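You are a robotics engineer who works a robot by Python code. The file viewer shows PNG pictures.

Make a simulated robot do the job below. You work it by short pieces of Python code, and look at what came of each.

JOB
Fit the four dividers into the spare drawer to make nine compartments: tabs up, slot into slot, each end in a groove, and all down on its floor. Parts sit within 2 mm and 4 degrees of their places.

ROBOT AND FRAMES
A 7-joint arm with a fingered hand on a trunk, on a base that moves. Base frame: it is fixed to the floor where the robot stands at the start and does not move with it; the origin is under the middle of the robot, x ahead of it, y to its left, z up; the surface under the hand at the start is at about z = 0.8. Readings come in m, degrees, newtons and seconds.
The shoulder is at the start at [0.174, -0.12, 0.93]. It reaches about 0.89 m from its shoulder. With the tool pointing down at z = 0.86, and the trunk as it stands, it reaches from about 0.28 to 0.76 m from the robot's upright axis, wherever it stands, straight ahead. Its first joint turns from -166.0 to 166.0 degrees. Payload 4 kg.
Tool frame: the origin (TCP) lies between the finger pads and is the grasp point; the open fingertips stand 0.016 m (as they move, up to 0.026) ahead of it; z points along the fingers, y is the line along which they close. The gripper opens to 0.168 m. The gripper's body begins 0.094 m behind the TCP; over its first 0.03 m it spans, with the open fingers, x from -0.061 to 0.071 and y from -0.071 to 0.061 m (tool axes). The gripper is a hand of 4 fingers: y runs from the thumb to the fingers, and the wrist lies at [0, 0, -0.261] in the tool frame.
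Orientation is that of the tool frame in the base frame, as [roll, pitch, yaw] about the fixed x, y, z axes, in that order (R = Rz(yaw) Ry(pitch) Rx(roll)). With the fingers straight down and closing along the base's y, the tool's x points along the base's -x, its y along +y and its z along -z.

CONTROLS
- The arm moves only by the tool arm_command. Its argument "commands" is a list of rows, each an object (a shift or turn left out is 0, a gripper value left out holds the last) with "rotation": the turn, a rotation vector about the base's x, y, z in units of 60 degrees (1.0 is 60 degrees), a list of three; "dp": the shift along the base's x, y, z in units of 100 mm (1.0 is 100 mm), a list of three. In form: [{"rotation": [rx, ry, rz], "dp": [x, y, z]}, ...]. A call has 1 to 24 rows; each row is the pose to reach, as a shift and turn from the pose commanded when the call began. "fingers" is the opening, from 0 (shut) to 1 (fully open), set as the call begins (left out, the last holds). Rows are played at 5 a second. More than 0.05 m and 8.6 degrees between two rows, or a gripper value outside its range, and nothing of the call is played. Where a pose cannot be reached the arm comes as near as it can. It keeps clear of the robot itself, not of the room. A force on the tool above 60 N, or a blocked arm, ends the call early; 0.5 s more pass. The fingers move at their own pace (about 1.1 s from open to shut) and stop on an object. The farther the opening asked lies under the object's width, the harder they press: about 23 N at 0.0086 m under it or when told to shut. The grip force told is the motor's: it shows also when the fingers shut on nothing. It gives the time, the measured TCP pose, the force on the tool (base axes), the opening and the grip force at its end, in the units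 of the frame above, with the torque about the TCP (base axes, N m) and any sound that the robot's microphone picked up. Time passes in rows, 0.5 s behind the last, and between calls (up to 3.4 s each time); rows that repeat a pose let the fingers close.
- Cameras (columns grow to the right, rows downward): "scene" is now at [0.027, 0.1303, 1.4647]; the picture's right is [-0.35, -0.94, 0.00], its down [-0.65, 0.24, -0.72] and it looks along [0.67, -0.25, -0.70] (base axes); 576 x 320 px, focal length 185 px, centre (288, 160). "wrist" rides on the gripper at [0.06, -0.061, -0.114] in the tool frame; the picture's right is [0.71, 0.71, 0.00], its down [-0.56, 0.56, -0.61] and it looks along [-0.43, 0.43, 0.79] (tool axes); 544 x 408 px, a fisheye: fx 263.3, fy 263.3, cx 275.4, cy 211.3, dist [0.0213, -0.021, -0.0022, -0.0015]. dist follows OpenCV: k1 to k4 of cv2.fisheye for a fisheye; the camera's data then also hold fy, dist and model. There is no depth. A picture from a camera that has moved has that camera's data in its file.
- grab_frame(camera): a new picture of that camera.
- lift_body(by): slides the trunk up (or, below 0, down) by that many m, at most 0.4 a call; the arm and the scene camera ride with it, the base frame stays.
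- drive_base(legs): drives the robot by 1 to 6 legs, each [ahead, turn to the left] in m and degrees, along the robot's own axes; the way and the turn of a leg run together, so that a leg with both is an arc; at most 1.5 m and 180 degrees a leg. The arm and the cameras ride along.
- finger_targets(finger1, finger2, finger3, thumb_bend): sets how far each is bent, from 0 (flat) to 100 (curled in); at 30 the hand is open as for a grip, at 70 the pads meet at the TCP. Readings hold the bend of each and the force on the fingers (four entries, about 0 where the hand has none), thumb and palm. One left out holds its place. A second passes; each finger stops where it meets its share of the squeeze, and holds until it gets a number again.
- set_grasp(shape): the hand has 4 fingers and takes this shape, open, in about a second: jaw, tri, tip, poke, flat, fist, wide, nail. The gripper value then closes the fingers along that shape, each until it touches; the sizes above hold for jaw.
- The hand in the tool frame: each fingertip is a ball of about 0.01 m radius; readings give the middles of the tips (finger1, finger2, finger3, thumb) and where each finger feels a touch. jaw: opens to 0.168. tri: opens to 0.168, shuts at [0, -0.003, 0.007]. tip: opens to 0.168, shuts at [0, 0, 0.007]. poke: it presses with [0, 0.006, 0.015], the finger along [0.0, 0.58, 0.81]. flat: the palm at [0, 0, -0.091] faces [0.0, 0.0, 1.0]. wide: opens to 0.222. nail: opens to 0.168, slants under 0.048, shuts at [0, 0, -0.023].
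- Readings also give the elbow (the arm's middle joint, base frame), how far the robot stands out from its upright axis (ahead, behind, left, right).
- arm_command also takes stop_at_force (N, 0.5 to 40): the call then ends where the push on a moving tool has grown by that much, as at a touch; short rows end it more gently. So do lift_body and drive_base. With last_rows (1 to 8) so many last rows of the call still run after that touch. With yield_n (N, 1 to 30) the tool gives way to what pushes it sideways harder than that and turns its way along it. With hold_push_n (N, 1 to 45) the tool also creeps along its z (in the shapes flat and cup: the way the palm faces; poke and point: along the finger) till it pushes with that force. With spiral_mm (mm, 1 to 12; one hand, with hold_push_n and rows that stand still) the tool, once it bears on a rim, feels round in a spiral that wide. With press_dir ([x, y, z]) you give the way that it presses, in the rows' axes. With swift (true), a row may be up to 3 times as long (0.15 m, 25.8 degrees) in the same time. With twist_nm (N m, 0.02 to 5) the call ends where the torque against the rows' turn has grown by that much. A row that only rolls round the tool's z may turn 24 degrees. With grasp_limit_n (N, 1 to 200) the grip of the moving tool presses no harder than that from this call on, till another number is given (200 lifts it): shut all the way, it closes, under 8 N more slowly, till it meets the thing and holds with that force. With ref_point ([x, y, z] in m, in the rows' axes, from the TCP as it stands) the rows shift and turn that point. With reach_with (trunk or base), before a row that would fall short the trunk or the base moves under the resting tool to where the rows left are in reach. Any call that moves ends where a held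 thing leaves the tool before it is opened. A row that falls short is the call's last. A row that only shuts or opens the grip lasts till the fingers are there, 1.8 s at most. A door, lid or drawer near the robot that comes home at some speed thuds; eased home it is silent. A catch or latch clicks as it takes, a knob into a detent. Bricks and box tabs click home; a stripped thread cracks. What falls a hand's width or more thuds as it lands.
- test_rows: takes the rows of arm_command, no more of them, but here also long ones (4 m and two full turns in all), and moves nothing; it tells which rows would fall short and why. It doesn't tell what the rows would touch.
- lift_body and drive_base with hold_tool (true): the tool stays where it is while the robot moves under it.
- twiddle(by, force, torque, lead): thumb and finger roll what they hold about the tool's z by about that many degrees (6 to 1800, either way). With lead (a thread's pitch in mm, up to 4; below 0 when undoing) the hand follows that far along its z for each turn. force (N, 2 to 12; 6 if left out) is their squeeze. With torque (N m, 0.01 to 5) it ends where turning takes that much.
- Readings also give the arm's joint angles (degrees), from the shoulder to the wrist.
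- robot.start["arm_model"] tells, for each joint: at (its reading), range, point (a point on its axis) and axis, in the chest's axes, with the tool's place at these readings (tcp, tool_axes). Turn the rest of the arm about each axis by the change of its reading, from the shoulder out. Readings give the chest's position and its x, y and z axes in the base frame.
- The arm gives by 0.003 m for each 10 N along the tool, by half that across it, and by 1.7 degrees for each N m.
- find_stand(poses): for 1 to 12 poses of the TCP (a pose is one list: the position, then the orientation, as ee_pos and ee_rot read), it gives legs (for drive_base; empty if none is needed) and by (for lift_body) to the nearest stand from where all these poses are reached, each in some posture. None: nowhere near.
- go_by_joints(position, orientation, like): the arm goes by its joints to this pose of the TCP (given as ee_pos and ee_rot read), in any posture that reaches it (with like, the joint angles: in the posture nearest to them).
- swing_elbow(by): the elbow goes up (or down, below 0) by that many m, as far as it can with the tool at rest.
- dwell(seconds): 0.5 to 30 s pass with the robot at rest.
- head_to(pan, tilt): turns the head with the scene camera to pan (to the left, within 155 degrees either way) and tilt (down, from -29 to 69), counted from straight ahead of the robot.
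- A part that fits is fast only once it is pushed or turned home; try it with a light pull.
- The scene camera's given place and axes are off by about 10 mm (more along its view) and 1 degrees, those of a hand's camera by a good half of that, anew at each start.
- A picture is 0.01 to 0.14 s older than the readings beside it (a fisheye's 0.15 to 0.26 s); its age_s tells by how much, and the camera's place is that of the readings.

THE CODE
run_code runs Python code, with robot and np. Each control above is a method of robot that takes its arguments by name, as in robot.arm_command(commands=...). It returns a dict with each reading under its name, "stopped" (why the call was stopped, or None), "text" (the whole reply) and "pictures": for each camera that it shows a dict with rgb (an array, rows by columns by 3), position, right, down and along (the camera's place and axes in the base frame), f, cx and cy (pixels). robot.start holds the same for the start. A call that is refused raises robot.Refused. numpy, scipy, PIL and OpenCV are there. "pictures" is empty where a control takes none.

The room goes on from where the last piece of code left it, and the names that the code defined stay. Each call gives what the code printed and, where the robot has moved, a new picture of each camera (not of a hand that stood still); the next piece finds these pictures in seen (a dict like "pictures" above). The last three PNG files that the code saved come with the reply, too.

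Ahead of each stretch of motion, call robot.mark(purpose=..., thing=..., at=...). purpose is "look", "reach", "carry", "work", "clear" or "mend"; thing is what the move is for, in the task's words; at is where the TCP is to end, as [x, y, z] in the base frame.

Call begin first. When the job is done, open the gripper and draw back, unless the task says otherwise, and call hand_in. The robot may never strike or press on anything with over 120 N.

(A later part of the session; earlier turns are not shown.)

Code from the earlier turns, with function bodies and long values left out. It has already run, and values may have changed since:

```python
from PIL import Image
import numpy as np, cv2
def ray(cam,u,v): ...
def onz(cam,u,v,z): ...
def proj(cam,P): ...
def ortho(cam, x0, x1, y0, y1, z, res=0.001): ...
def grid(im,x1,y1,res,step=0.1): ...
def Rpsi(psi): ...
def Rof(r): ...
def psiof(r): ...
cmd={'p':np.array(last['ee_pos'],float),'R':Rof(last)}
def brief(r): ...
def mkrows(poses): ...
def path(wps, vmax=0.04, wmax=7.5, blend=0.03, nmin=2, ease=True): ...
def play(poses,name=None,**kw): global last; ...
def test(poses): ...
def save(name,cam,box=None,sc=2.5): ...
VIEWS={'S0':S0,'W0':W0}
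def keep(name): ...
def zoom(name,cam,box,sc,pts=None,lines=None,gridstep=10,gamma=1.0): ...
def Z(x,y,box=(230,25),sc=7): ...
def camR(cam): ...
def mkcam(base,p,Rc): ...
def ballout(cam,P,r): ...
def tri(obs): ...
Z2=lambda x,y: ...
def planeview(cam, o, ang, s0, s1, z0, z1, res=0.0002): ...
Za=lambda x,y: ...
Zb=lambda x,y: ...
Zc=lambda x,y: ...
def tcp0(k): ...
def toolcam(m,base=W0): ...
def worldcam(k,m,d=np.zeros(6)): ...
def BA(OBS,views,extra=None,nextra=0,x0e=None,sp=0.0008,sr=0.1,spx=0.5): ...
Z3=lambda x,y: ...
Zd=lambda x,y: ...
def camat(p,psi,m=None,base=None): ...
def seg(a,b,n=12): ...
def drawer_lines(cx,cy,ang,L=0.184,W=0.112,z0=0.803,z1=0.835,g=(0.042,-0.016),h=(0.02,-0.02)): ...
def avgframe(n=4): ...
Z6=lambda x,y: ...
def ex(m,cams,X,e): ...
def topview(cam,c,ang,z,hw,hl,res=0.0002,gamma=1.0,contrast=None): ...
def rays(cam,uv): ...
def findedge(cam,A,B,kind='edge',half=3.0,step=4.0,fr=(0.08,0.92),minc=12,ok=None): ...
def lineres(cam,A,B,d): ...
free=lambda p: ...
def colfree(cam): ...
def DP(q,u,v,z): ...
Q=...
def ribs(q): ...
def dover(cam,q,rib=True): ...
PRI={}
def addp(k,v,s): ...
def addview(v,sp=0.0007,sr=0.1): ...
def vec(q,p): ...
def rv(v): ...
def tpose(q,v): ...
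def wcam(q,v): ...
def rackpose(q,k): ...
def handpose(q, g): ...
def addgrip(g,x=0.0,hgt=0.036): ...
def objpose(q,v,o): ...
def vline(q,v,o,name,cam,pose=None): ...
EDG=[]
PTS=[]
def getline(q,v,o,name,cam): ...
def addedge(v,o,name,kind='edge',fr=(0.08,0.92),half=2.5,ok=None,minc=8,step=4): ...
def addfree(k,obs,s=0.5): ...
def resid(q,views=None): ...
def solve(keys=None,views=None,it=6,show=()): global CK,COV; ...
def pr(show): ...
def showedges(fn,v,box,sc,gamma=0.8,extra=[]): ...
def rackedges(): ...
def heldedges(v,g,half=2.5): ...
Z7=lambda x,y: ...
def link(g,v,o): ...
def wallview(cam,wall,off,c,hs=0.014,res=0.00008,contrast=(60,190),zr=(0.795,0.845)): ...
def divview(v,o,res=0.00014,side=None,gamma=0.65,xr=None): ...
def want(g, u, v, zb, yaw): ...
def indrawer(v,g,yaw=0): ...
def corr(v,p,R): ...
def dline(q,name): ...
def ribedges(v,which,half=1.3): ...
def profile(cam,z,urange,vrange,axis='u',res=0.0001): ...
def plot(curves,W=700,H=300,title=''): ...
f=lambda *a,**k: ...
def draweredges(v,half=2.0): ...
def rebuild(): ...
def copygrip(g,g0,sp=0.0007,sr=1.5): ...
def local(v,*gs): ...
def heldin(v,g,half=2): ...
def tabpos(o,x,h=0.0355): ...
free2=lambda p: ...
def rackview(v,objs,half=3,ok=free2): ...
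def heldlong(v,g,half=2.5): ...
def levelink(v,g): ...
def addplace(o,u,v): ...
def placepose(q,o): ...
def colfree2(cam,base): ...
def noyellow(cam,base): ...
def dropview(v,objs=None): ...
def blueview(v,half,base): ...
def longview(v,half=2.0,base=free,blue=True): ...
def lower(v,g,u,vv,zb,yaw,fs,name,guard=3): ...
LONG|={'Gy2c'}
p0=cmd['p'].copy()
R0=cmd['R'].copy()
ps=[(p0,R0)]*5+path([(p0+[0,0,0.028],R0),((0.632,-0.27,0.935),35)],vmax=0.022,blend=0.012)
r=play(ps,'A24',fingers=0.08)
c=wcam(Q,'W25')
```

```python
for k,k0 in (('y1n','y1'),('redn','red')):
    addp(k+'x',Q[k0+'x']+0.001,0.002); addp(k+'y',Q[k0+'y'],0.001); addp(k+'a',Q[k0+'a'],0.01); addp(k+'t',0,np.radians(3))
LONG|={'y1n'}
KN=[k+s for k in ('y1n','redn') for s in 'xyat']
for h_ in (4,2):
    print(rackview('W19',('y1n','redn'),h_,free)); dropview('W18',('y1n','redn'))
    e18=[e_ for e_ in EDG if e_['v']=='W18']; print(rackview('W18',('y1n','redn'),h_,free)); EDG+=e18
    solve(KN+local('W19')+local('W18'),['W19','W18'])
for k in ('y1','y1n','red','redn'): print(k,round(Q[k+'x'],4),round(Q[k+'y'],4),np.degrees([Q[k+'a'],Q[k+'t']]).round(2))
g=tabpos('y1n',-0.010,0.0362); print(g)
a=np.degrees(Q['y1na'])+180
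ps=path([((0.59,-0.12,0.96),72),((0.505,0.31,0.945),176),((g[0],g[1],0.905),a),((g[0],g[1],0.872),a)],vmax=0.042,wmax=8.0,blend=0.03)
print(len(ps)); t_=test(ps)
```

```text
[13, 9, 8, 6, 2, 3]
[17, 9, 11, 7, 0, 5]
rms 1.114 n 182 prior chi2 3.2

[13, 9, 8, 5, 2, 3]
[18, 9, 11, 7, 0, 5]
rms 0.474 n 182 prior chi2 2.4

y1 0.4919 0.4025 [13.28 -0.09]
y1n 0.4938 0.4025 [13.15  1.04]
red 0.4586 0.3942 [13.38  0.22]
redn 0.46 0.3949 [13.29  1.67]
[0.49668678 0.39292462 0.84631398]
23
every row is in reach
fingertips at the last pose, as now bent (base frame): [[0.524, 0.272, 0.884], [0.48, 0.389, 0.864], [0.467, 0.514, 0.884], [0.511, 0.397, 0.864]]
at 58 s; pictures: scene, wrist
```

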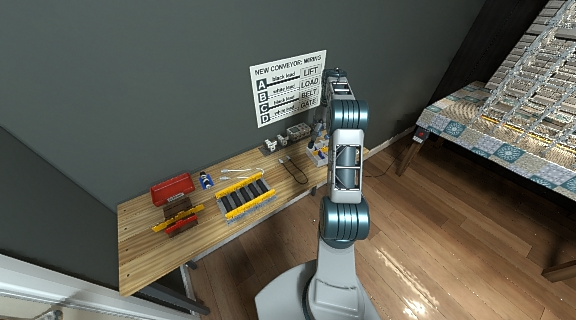

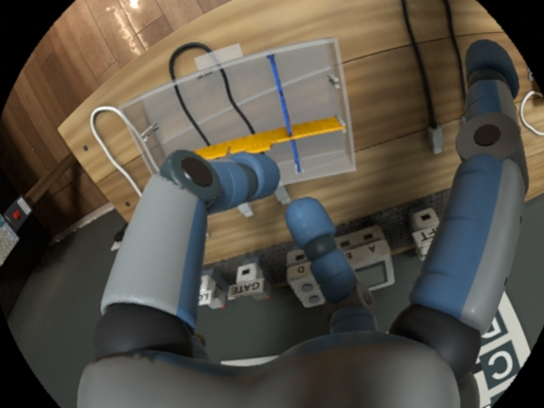

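```python
print([round(Q['railtop#%d'%i],4) for i in range(3)])
g=tabpos('y1n',-0.0085,0.0362)
robot.mark(purpose='reach',thing='near long yellow divider',at=g.round(4).tolist())
ps=path([((0.59,-0.12,0.96),72),((0.505,0.31,0.945),176),((g[0],g[1],0.905),a),((g[0],g[1],0.872),a)],vmax=0.042,wmax=8.0,blend=0.03)
r=play(ps,'A25',fingers=0.06)
print(r['fingertips'],r['bend'])
keep('26'); VIEWS['W26']=avgframe(4); addview('W26')
c=wcam(Q,'W26'); L=[]
for o in ('redn','y1n'):
    for n in ('top','bot','e+','e-'): L.append(proj(c,seg(*vline(Q,'W26',o,n,c))))
zoom('a.png',c,(180,0,530,300),4.3,lines=L,gamma=0.7,pts=proj(c,[[Q['railtop#%d'%i] for i in range(3)]]));
```

```text
[np.float64(0.5322), np.float64(0.2606), np.float64(0.8532)]
t 63.0 stop None pos [0.4951, 0.3948, 0.87] psi -166.90 zax [-8.0e-04  3.4e-03 -1.0e+00] F [0.1, 0.2, -0.3] M [0.01, 0.01, 0.0] gap 0.009 ff 0.1 q [-8.4, -45.4, 34.7, 77.1, -0.4, 68.1, -139.1]
[[0.1248, -0.0002, -0.0138], [0.0001, 0.0149, 0.0065], [-0.1244, 0.0002, -0.0116], [-0.0006, -0.0144, 0.0068]] [5.0, 68.0, 5.0, 68.0]
at 63 s; pictures: scene, wrist, a.png
```

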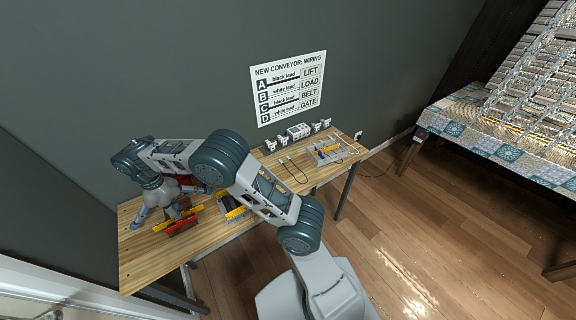

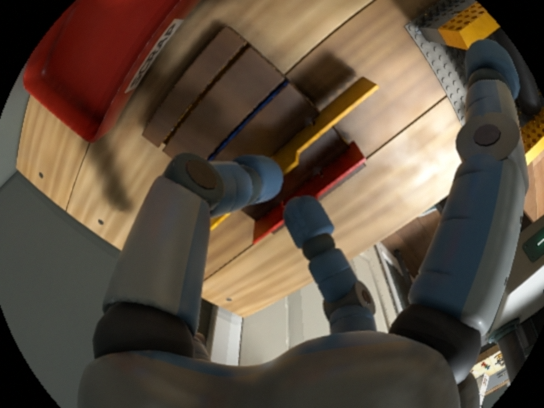

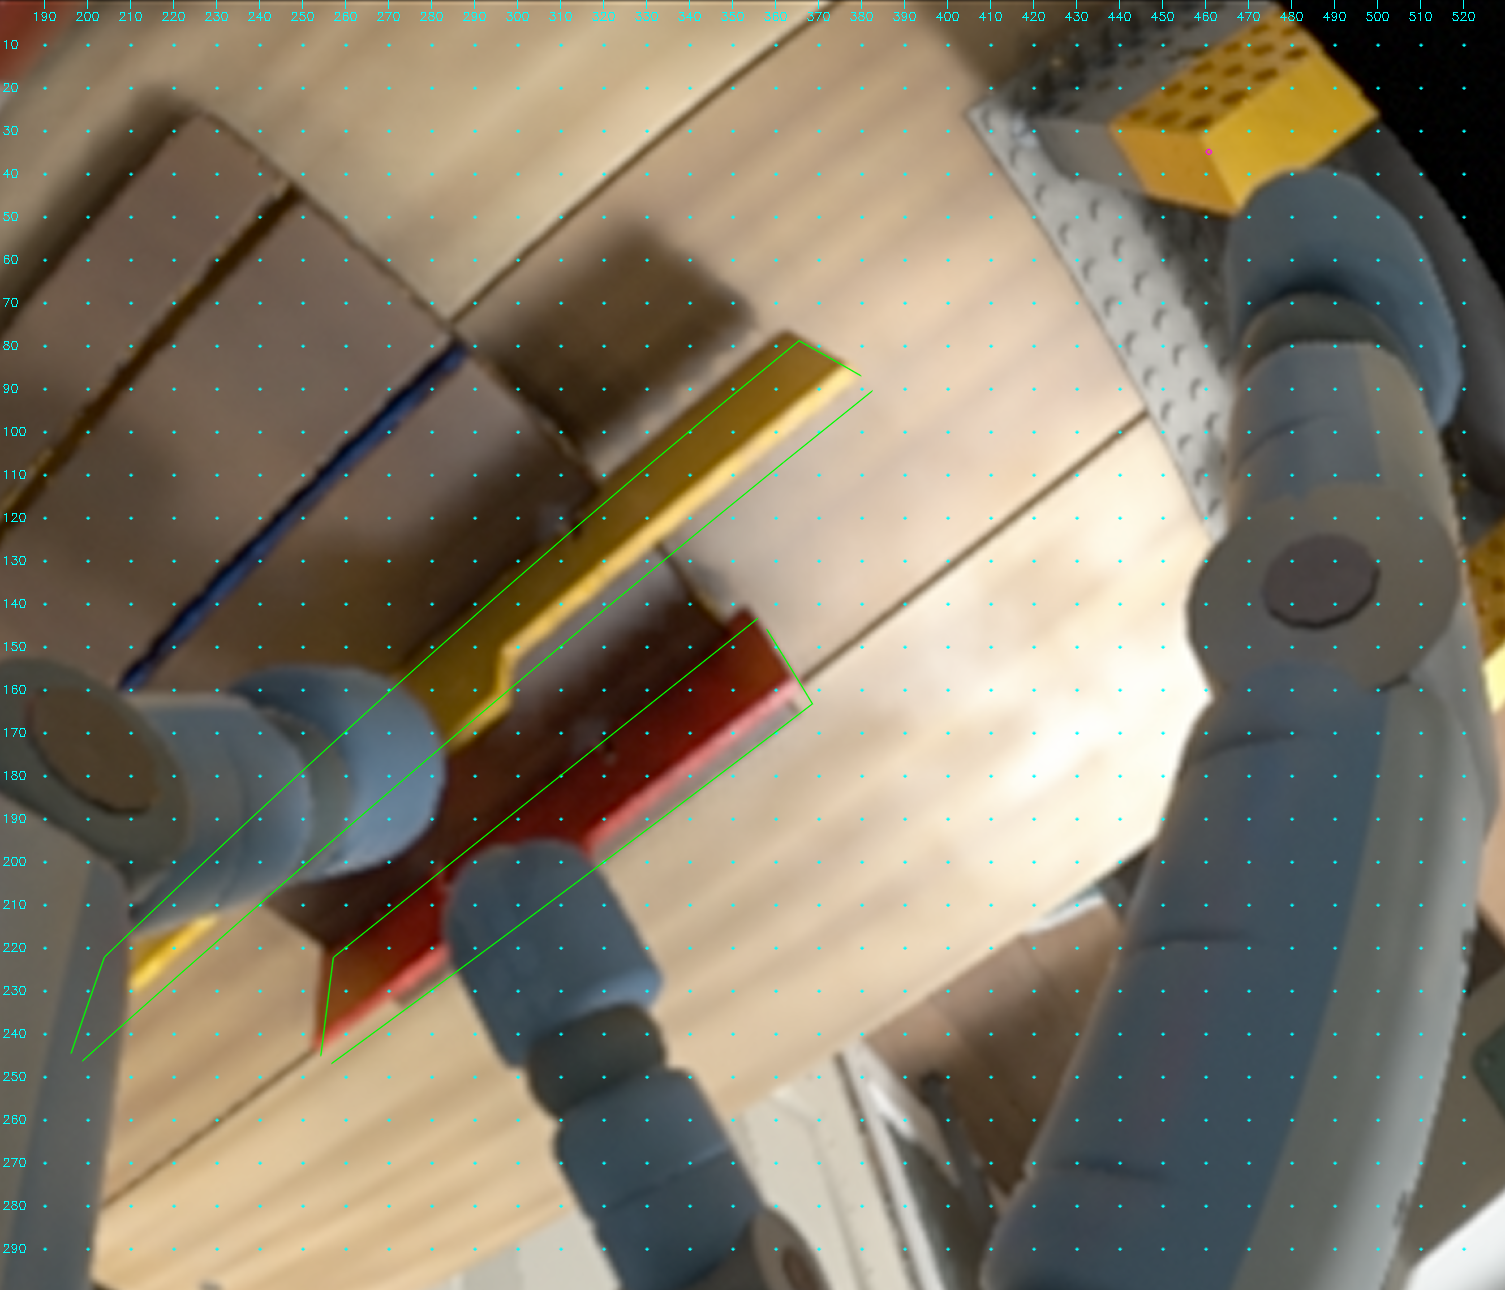

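```python
for i in range(3): PRI['W26_%d'%i]=(0,0.002 if i<2 else 0.001)
Q['W26_0']=-0.0022
PTS.append(('W26',(lambda q:np.array([q['railtop#%d'%i] for i in range(3)])),np.array(Z(1200,133,(180,0),4.3)),1.0,'railtop'))
for h_ in (3,2):
    print(rackview('W26',('y1n','redn'),h_,free2)); solve(local('W26')+KN,['W26','W18','W19'],show=local('W26'))
for k in ('y1n','redn'): print(k,round(Q[k+'x'],4),round(Q[k+'y'],4),np.degrees([Q[k+'a'],Q[k+'t']]).round(2))
pt,Rt=tpose(Q,'W26'); p,R=rackpose(Q,'y1n')
print('foot in tool',(Rt.T@(p-pt)*1e3).round(2),'tab',(Rt.T@(p+R@np.array([-0.013,0,0.036])-pt)*1e3).round(2),'rail',(Rt.T@(np.array([Q['railtop#%d'%i] for i in range(3)])-pt)*1e3).round(1))
print(pt,cmd['p'])
showedges('a.png','W26',(190,60,400,260),6,gamma=0.7);
```

```text
[5, 15, 0, 3, 0, 9, 6, 4, 4, 3]
rms 1.444 n 233 prior chi2 4.6
W26_0=-2.63(0.24)  W26_1=-0.48(0.26)  W26_2=0.81(0.52)  W26_3=0.02(0.09)  W26_4=0.03(0.10)  W26_5=0.04(0.07)
[3, 15, 0, 3, 0, 9, 6, 7, 4, 3]
rms 0.526 n 234 prior chi2 5.1
W26_0=-2.48(0.23)  W26_1=-0.66(0.26)  W26_2=1.14(0.46)  W26_3=0.04(0.09)  W26_4=0.04(0.10)  W26_5=0.05(0.07)
y1n 0.494 0.403 [13.15  0.29]
redn 0.4601 0.3949 [13.25  1.47]
foot in tool [-7.9  -2.94 67.62] tab [ 4.93 -3.13 31.56] rail [139.3  -7.8  17.8]
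[0.49303352 0.39433559 0.87170005] [0.49634547 0.39438527 0.872     ]
at 63 s; pictures: a.png
```

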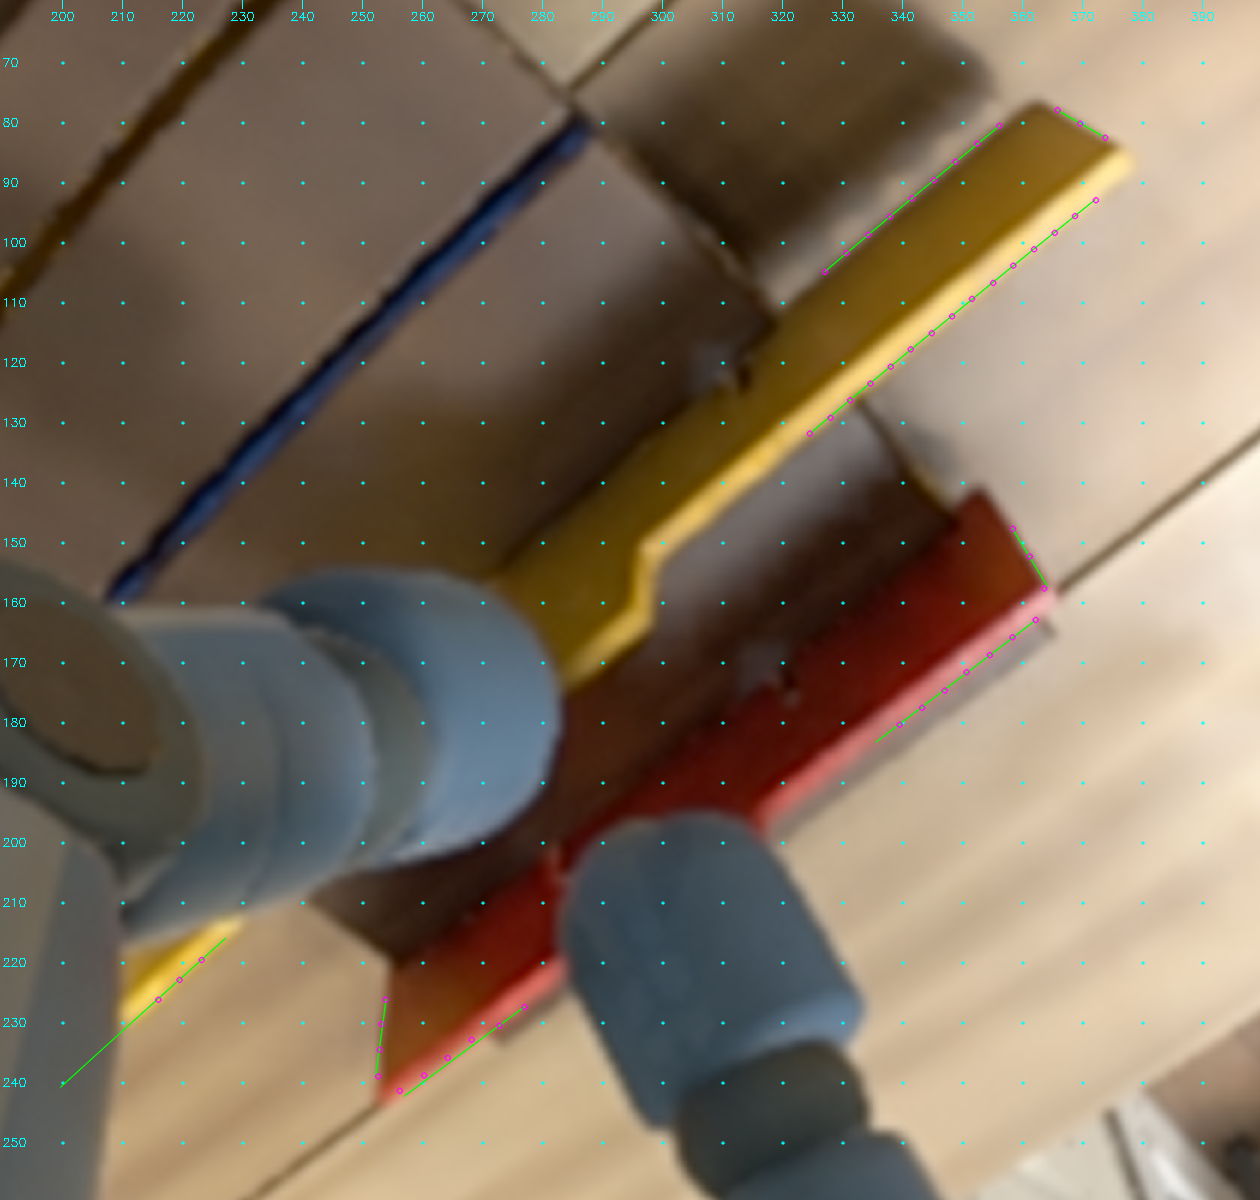

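```python
p=cmd['p']+Rt@np.array([0.0003,-0.0027,0.0254]); p0=cmd['p'].copy()
ps=[(np.r_[p0[:2]+(p[:2]-p0[:2])*min(1,f*3),p0[2]+(p[2]-p0[2])*f],cmd['R']) for f in (0.15,0.4,0.65,0.87,1.0)]
r=play(ps,'A26',stop_at_force=3)
print(r['fingertips'],r['finger forces'])
if not r['stopped'] and max(r['finger forces'])<0.6:
    r=play([(cmd['p'],cmd['R'])]*2,'A27',fingers=0.0,grasp_limit_n=12)
    print(r['fingertips'],r['bend'],r.get('touch'),r['finger forces'])
    if r['finger forces'][1]>6 and r['finger forces'][4]>6:
        r=robot.finger_targets(finger1=5,finger3=0); last=r; brief(r)
        print(r['fingertips'],r['bend'],r.get('touch'),r['finger forces'])
```

```text
t 64.6 stop None pos [0.4974, 0.394, 0.8462] psi -166.90 zax [-8.0e-04  3.4e-03 -1.0e+00] F [0.3, -1.0, -0.4] M [0.0, -0.04, 0.0] gap 0.009 ff 0.1 q [-7.9, -45.7, 37.1, 78.4, -0.3, 64.4, -139.2]
[[0.1248, -0.0002, -0.0138], [0.0001, 0.0149, 0.0065], [-0.1244, 0.0002, -0.0116], [-0.0006, -0.0144, 0.0068]] [0.0, 0.0, 0.0, 0.1, 0.0, 0.0]
t 65.8 stop None pos [0.4975, 0.394, 0.8462] psi -166.90 zax [-8.0e-04  3.4e-03 -1.0e+00] F [0.1, 1.2, -0.7] M [-0.06, 0.03, 0.0] gap 0.0 ff 12.1 q [-7.9, -45.7, 37.1, 78.4, -0.3, 64.4, -139.2]
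[[0.1163, -0.0001, -0.0054], [0.0001, 0.0092, 0.0064], [-0.1146, -0.0001, -0.0049], [-0.0001, -0.0073, 0.0064]] [12.0, 70.0, 13.0, 70.0] [None, [-0.0007, 0.0022, 0.006], None, [0.0004, 0.0003, 0.0053]] [0.0, 12.1, 0.1, 0.1, 12.3, 0.0]
t 66.7 stop None pos [0.4975, 0.394, 0.8463] psi -166.90 zax [-8.0e-04  3.4e-03 -1.0e+00] F [0.6, -0.1, 0.2] M [0.01, 0.0, 0.01] gap 0.1081 ff 11.3 q [-7.9, -45.7, 37.1, 78.4, -0.3, 64.4, -139.2]
[[0.1226, 0.0, -0.0123], [0.0001, 0.0092, 0.0064], [-0.1238, 0.0007, -0.0116], [-0.0001, -0.0073, 0.0064]] [7.0, 70.0, 5.0, 70.0] [None, [-0.0002, 0.0019, 0.0056], None, [0.0001, 0.0003, 0.006]] [0.0, 11.5, 0.0, 0.0, 11.5, 0.1]
at 67 s; pictures: scene, wrist
```

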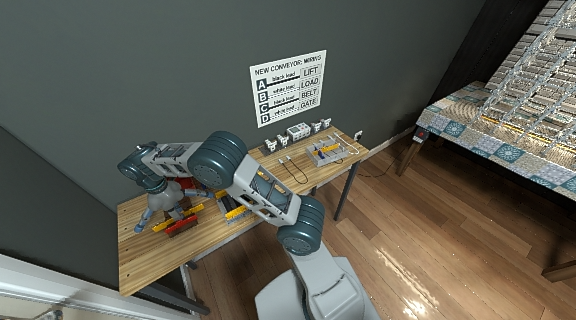

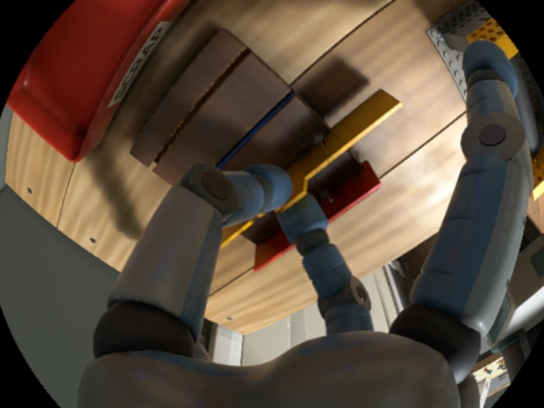

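```python
keep('27'); VIEWS['W27']=avgframe(4); addview('W27')
robot.mark(purpose='carry',thing='near long yellow divider',at=[0.599,-0.296,0.844])
p0=cmd['p'].copy(); R0=cmd['R'].copy()
pre=[(p0+[0,0,z],R0) for z in (0.003,0.010,0.024,0.044)]
cs_=dict(cmd); cmd['p']=p0+[0,0,0.044]
rest=path([(p0+[0,0,0.075],R0),((0.515,0.28,0.955),150),((0.555,0.08,0.965),95)],vmax=0.036,wmax=8.0,blend=0.02)
cmd.update(cs_); ps=pre+rest; print(len(ps))
r=play(ps,'A28'); print(r['fingertips'],r.get('touch'),r['finger forces'])
keep('28'); VIEWS['W28']=avgframe(4); addview('W28')
LONG|={'Gy1r'}; addgrip('Gy1',-0.0085,0.0362); PRI['Gy1_1']=(0.001,0.0004); Q['Gy1_1']=0.001
for h_ in (4,2):
    print(heldlong('W28','Gy1',h_)); solve(local('Gy1'),['W28'],show=local('Gy1'))
copygrip('Gy1r','Gy1',0.0003,0.25)
print([addedge('W27','Gy1r','top',fr=(0.02,0.34),half=2),addedge('W27','Gy1r','top',fr=(0.66,0.85),half=2,ok=free),addedge('W27','Gy1r','bot',fr=(0.02,0.2),half=2),addedge('W27','Gy1r','e+',fr=(0.12,0.88),half=2,step=3)])
levelink('W27','Gy1r')
solve(local('W27','Gy1','Gy1r'),['W27','W28'],show=local('Gy1','Gy1r'))
showedges('a.png','W28',(190,70,410,270),6,gamma=0.7);
```

```text
20
t 71.2 stop None pos [0.5526, 0.0797, 0.9641] psi 95.10 zax [ 0.002  -0.0033 -1.    ] F [0.5, 0.6, -0.2] M [0.0, 0.0, 0.01] gap 0.108 ff 11.4 q [15.1, -35.8, 7.2, 97.9, 1.1, 74.9, -75.4]
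[[0.121, -0.0004, -0.0107], [0.0001, 0.0092, 0.0064], [-0.1238, 0.0007, -0.0116], [-0.0001, -0.0073, 0.0064]] [None, [-0.0001, 0.002, 0.0068], None, [0.0001, 0.0001, 0.006]] [0.0, 11.3, 0.0, 0.1, 11.3, 0.0]
[26, 6, 14, 7, 3]
rms 0.698 n 99 prior chi2 2.1
Gy1_0=-8.40(0.54)  Gy1_1=1.02(0.39)  Gy1_2=34.87(0.74)  Gy1_3=0.42(0.36)  Gy1_4=2.49(1.02)  Gy1_5=-0.63(0.52)
[27, 7, 14, 7, 6]
rms 0.619 n 104 prior chi2 4.8
Gy1_0=-8.82(0.41)  Gy1_1=1.04(0.39)  Gy1_2=34.93(0.74)  Gy1_3=0.19(0.34)  Gy1_4=3.63(0.77)  Gy1_5=-1.21(0.39)
[27, 4, 13, 5]
rms 0.75 n 161 prior chi2 1.9
Gy1_0=-7.53(0.30)  Gy1_1=1.36(0.30)  Gy1_2=35.31(0.56)  Gy1_3=0.76(0.28)  Gy1_4=1.03(0.45)  Gy1_5=0.06(0.24)  Gy1r_0=-7.67(0.28)  Gy1r_1=1.44(0.31)  Gy1r_2=35.13(0.55)  Gy1r_3=0.63(0.31)  Gy1r_4=0.77(0.40)  Gy1r_5=0.09(0.23)
at 71 s; pictures: scene, wrist, a.png
```

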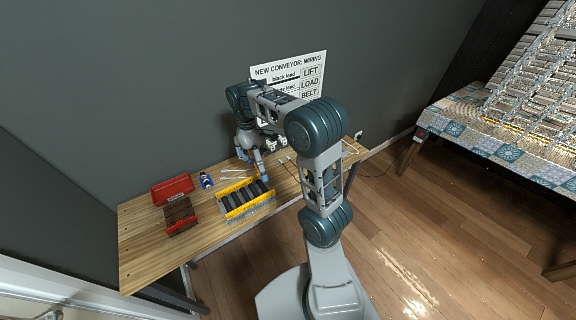

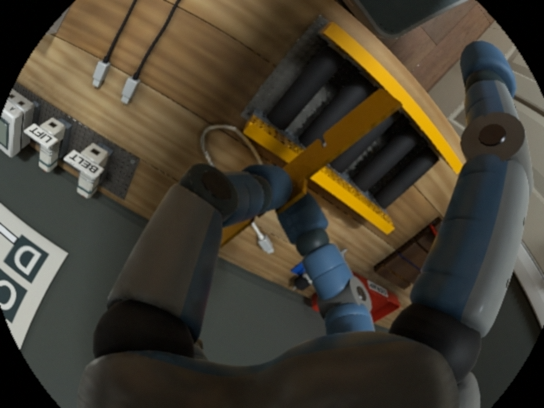

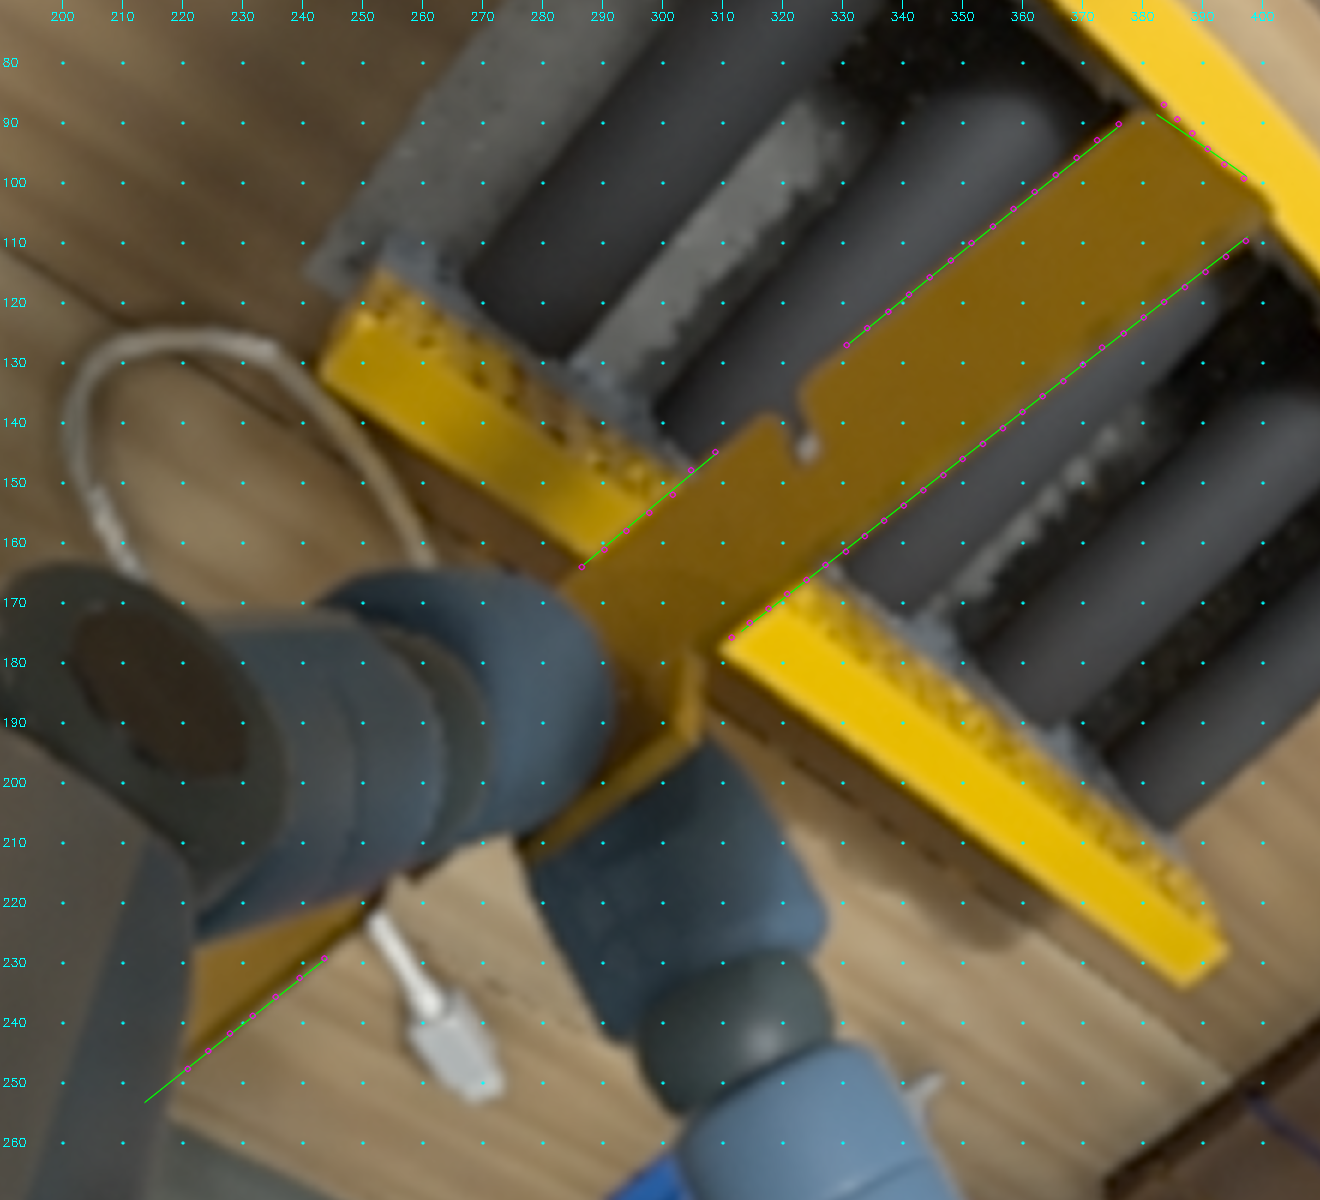

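```python
EDG[:]=[e_ for e_ in EDG if not(e_['v']=='W28' and e_['name']=='e+')]
Q['Gy1_4']=Q['Gy1r_4']=0
solve(local('W27','Gy1','Gy1r'),['W27','W28'],show=local('Gy1','Gy1r'))
pw,Rw=want('Gy1',-Q['h'],0.0003,Q['zf']+0.075,90); print(pw)
ps=path([((0.592,-0.22,0.955),18),(pw,Rw)],vmax=0.04,wmax=7.8,blend=0.04); print(len(ps))
r=play(ps,'A29'); print(r['fingertips'],r.get('touch'),r['finger forces'])
keep('29'); VIEWS['W29']=avgframe(6); addview('W29')
for h_ in (3,2):
    print(longview('W29',h_)); solve(local('W29'),['W29'],show=local('W29'))
print(heldlong('W29','Gy1',2))
solve(local('W27','Gy1','Gy1r','W29'),['W27','W28','W29'],show=local('Gy1','Gy1r'))
indrawer('W29','Gy1',90)
c=wcam(Q,'W29'); showedges('a.png','W29',(130,20,430,280),5,extra=[proj(c,l) for l in ribs(Q)]);
```

```text
rms 0.516 n 155 prior chi2 1.9
Gy1_0=-7.39(0.35)  Gy1_1=1.35(0.30)  Gy1_2=35.27(0.56)  Gy1_3=0.85(0.26)  Gy1_4=0.37(0.27)  Gy1_5=0.39(0.16)  Gy1r_0=-7.39(0.19)  Gy1r_1=1.43(0.31)  Gy1r_2=35.08(0.55)  Gy1r_3=0.76(0.29)  Gy1r_4=0.28(0.15)  Gy1r_5=0.36(0.12)
[ 0.59728705 -0.29710848  0.91883007]
15
t 74.8 stop None pos [0.5958, -0.2968, 0.9168] psi 4.71 zax [ 0.0146 -0.0076 -0.9999] F [0.4, -0.1, -0.3] M [0.01, 0.02, 0.01] gap 0.1079 ff 10.7 q [32.2, -4.4, 28.6, 77.4, -0.1, 73.1, -32.3]
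[[0.121, -0.0004, -0.0107], [0.0001, 0.0092, 0.0064], [-0.1238, 0.0007, -0.0116], [-0.0001, -0.0073, 0.0064]] [None, [0.0, 0.0021, 0.0057], None, [0.0001, 0.0004, 0.0061]] [0.1, 11.2, 0.0, 0.0, 11.2, 0.0]
[16, 5, 18, 8, 3, 23, 4, 2, 7, 6]
rms 1.5 n 143 prior chi2 9.8
W29_0=-1.28(0.15)  W29_1=0.79(0.17)  W29_2=-0.53(0.26)  W29_3=0.09(0.09)  W29_4=0.03(0.10)  W29_5=0.19(0.07)
[15, 4, 19, 8, 3, 23, 19, 25, 5, 2, 7, 6]
rms 0.565 n 187 prior chi2 9.2
W29_0=-1.21(0.14)  W29_1=0.91(0.15)  W29_2=-0.51(0.25)  W29_3=0.07(0.08)  W29_4=0.04(0.09)  W29_5=0.18(0.06)
[26, 6, 14, 7, 6]
rms 0.464 n 350 prior chi2 11.1
Gy1_0=-7.33(0.21)  Gy1_1=1.36(0.30)  Gy1_2=35.28(0.55)  Gy1_3=0.70(0.22)  Gy1_4=0.50(0.26)  Gy1_5=0.36(0.14)  Gy1r_0=-7.39(0.18)  Gy1r_1=1.43(0.31)  Gy1r_2=35.10(0.54)  Gy1r_3=0.66(0.27)  Gy1r_4=0.30(0.15)  Gy1r_5=0.33(0.12)
W29 Gy1 in drawer u,v,z mm [-22.14   2.59  72.69] rot about u,v,z deg [0.09 0.02 0.22]
at 75 s; pictures: scene, wrist, a.png
```

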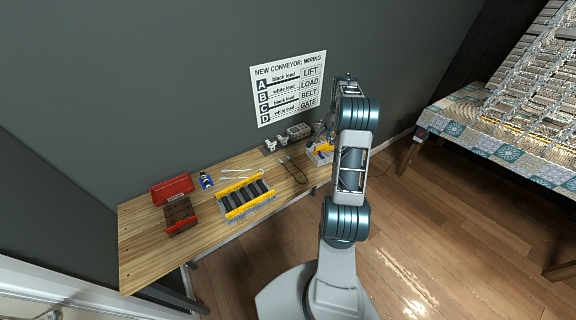

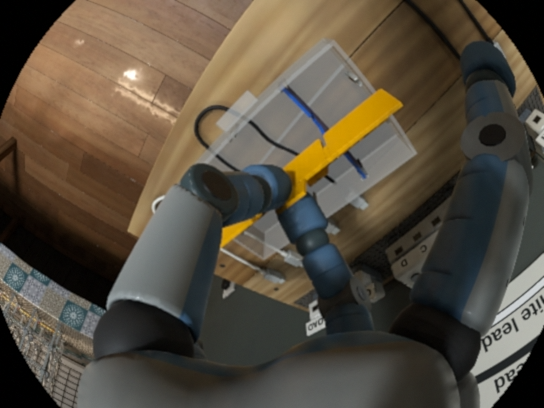

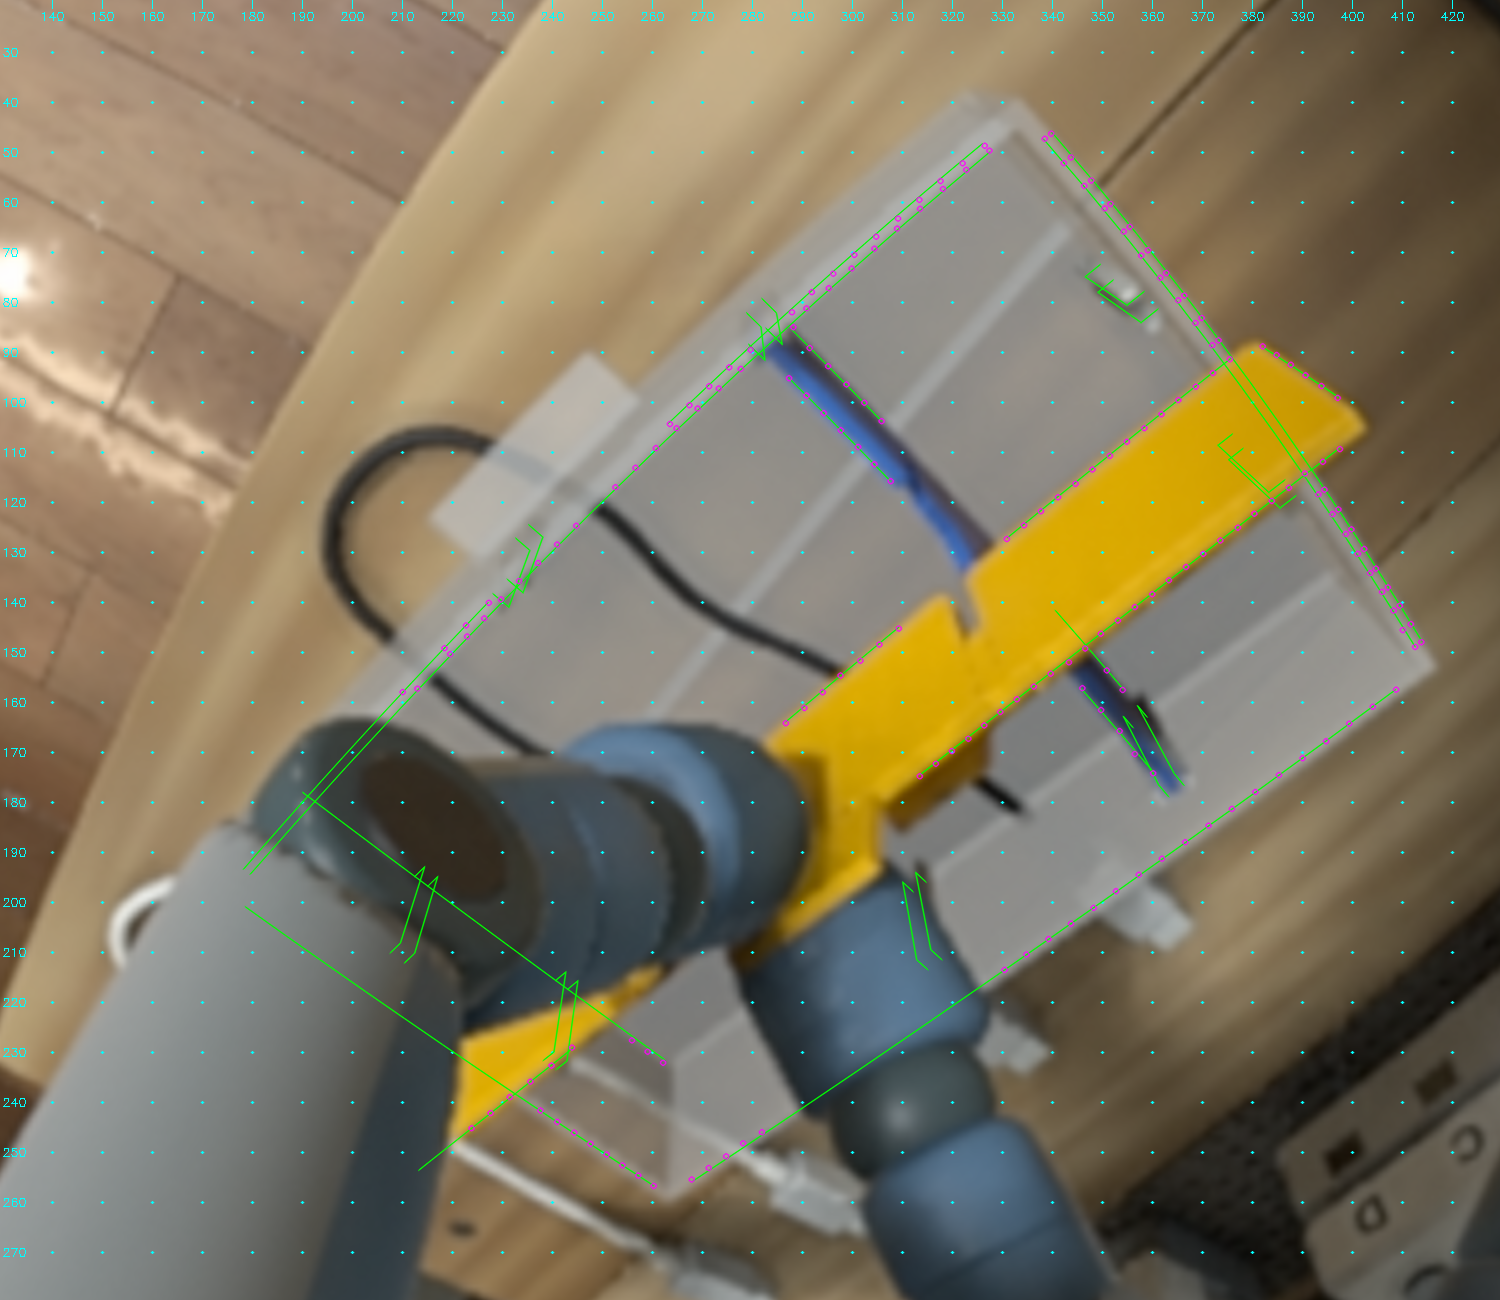

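```python
p,R=corr('W29',*want('Gy1',-0.0204,0.0003,Q['zr']+0.003,90)); print(p-cmd['p'])
r=play(path([(p,R)],vmax=0.014),'A30'); print(r['finger forces'])
keep('30'); VIEWS['W30']=avgframe(6); addview('W30')
for h_ in (3,2):
    print(longview('W30',h_)); solve(local('W30'),['W30'],show=local('W30'))
print(heldlong('W30','Gy1',2))
solve(local('W30','Gy1','Gy1r','W27','W29'),['W27','W28','W29','W30'],show=local('Gy1'))
indrawer('W30','Gy1',90)
c=wcam(Q,'W30'); showedges('a.png','W30',(150,20,450,290),5,extra=[proj(c,l) for l in ribs(Q)])
Image.fromarray(topview(c,(Q['dx'],Q['dy']),np.degrees(Q['dang']),Q['zf']+0.028,(-0.065,0.045),(0.03,0.1),0.0001,contrast=(60,180))).save('b.png')
```

```text
[ 0.00191254 -0.00207989 -0.031171  ]
t 76.1 stop None pos [0.5975, -0.2998, 0.8863] psi 4.71 zax [ 0.0146 -0.0076 -0.9999] F [0.5, 0.0, -1.0] M [0.01, 0.0, 0.0] gap 0.1079 ff 11.3 q [32.3, -4.4, 30.8, 80.2, 0.0, 68.0, -32.7]
[0.0, 11.2, 0.1, 0.1, 11.2, 0.0]
[18, 2, 15, 9, 4, 24, 4, 2, 5, 7]
rms 0.682 n 141 prior chi2 12.3
W30_0=-0.36(0.12)  W30_1=0.41(0.12)  W30_2=1.74(0.22)  W30_3=0.01(0.08)  W30_4=-0.11(0.09)  W30_5=0.20(0.06)
[17, 2, 14, 11, 3, 24, 16, 19, 5, 2, 8, 7]
rms 0.653 n 179 prior chi2 11.7
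W30_0=-0.19(0.11)  W30_1=0.52(0.11)  W30_2=1.90(0.20)  W30_3=0.00(0.08)  W30_4=-0.07(0.09)  W30_5=0.18(0.06)
[26, 6, 14, 7, 5]
rms 0.488 n 536 prior chi2 22.8
Gy1_0=-7.35(0.20)  Gy1_1=1.36(0.30)  Gy1_2=35.22(0.54)  Gy1_3=0.67(0.20)  Gy1_4=0.45(0.24)  Gy1_5=0.39(0.13)
W30 Gy1 in drawer u,v,z mm [-19.96  -1.67  43.74] rot about u,v,z deg [-0.05 -0.2   0.24]
at 76 s; pictures: scene, wrist, a.png, b.png
```

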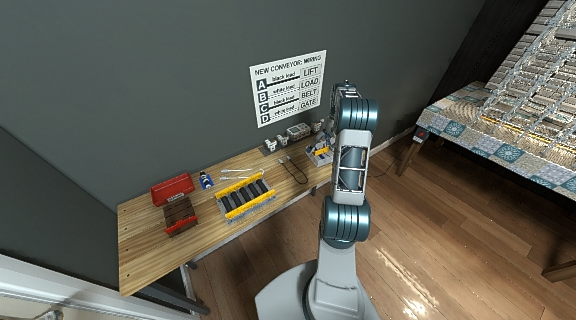

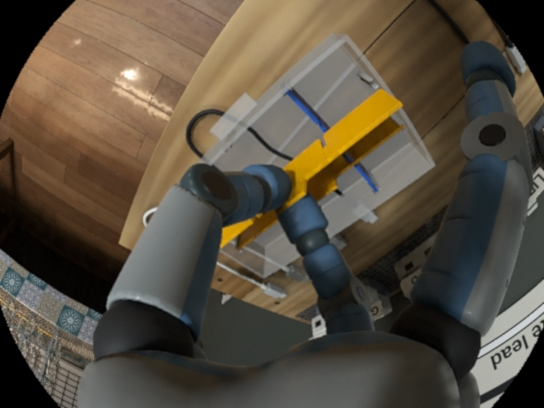

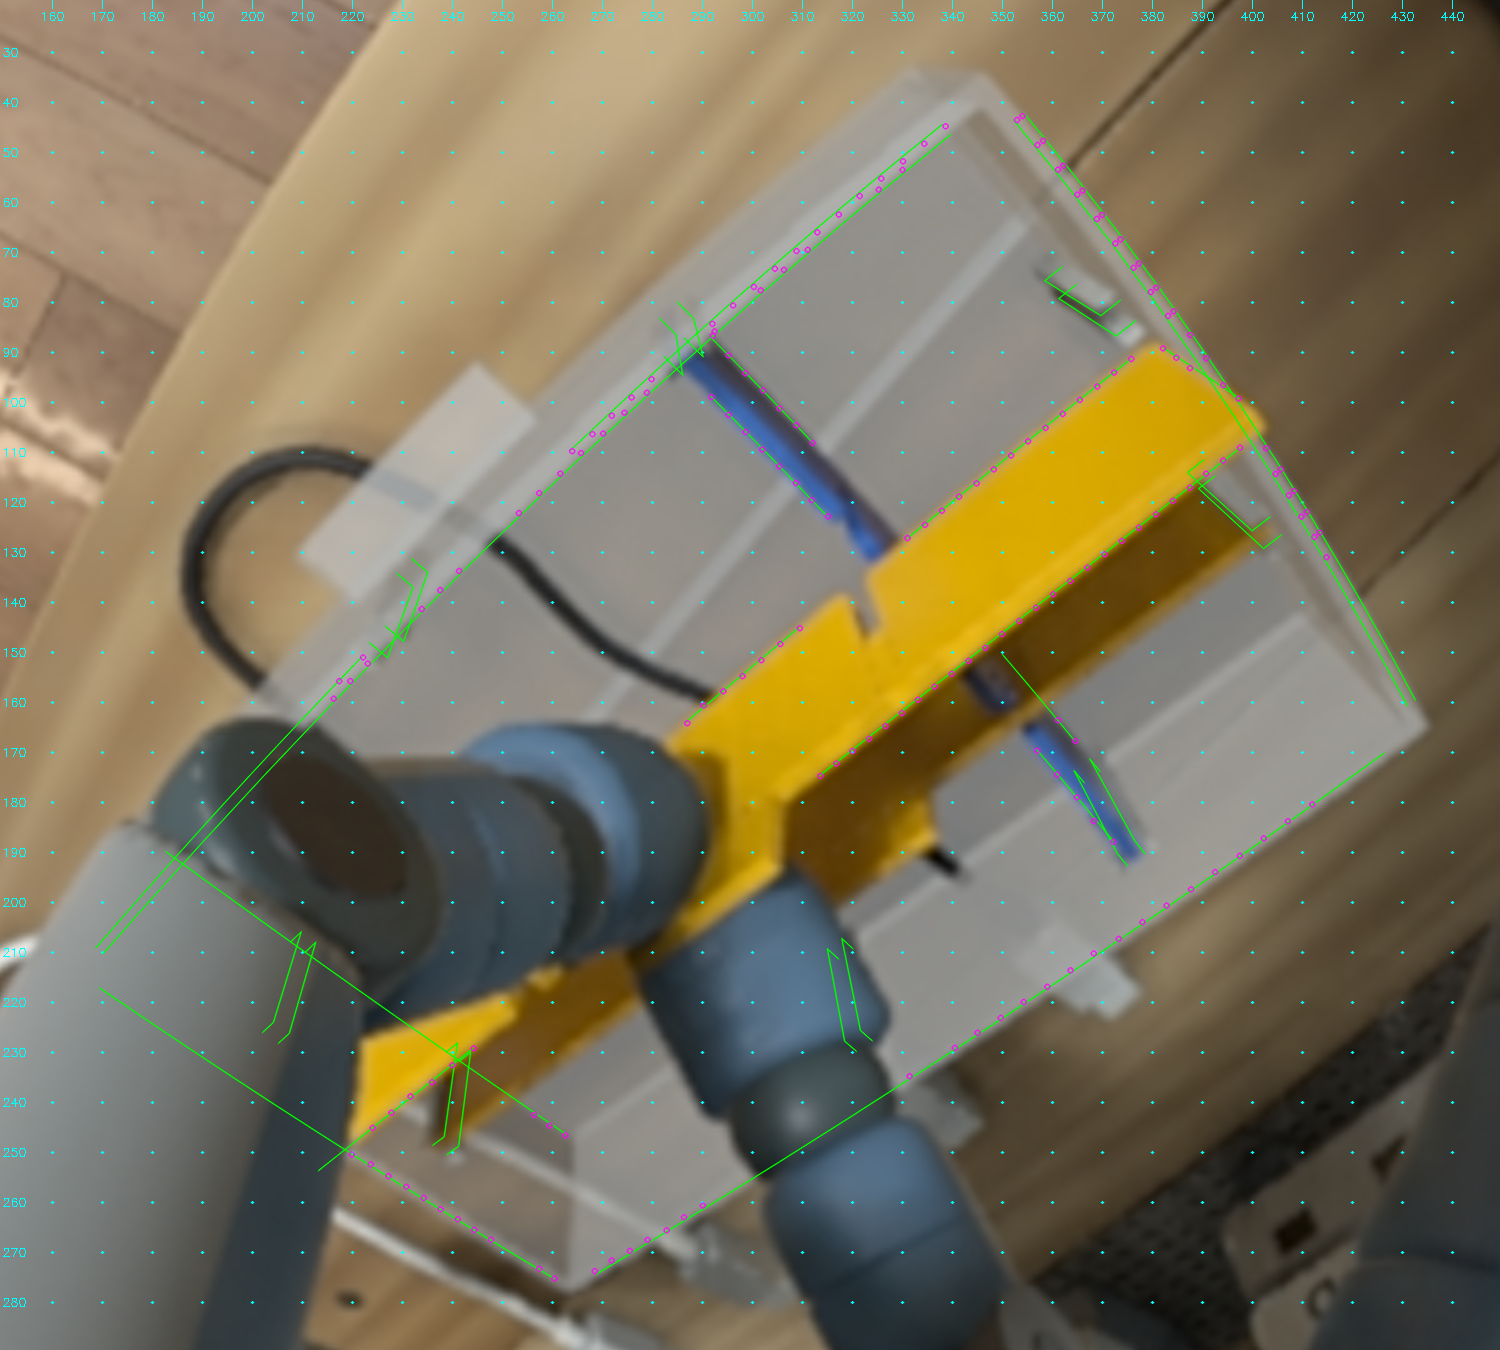

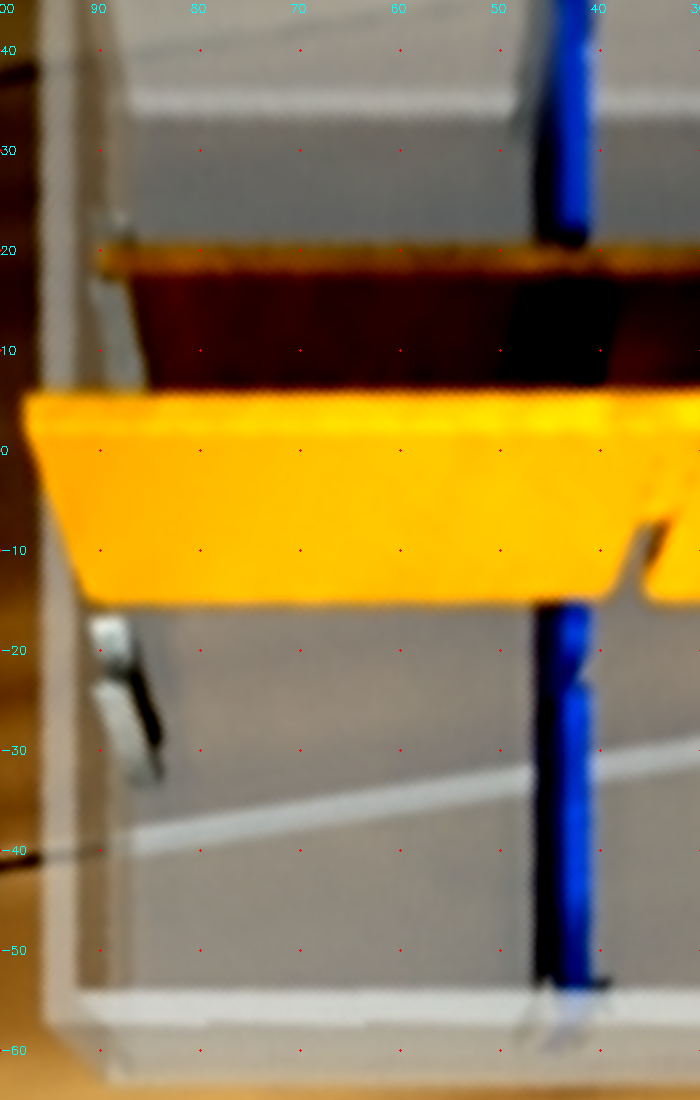

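```python
p,R=corr('W30',*want('Gy1',-0.0204,0.0001,Q['zr']+0.0012,90)); print(p-cmd['p'])
r=play(path([(p,R)],nmin=2),'A31',stop_at_force=2.5)
keep('31'); VIEWS['W31']=avgframe(6); addview('W31')
for h_ in (3,2):
    print(longview('W31',h_)); solve(local('W31'),['W31'],show=local('W31'))
indrawer('W31','Gy1',90);
```

```text
[-0.00039146  0.00172042 -0.0039932 ]
t 77.1 stop None pos [0.5982, -0.2975, 0.8816] psi 4.01 zax [ 0.0179 -0.0057 -0.9998] F [0.9, 0.6, 0.3] M [0.01, 0.01, 0.04] gap 0.1079 ff 11.1 q [32.1, -4.4, 31.0, 80.6, 0.0, 67.4, -32.0]
[19, 1, 15, 10, 3, 25, 5, 1, 8, 7]
rms 0.61 n 145 prior chi2 9.5
W31_0=-1.21(0.12)  W31_1=-0.62(0.11)  W31_2=0.36(0.22)  W31_3=-0.03(0.08)  W31_4=-0.08(0.09)  W31_5=0.22(0.06)
[19, 2, 14, 12, 3, 25, 16, 23, 6, 2, 8, 7]
rms 0.664 n 188 prior chi2 7.4
W31_0=-1.11(0.10)  W31_1=-0.50(0.10)  W31_2=0.54(0.20)  W31_3=-0.02(0.08)  W31_4=-0.03(0.09)  W31_5=0.19(0.06)
W31 Gy1 in drawer u,v,z mm [-19.53  -0.55  38.56] rot about u,v,z deg [ 0.01 -0.22 -0.31]
at 77 s; pictures: scene, wrist
```

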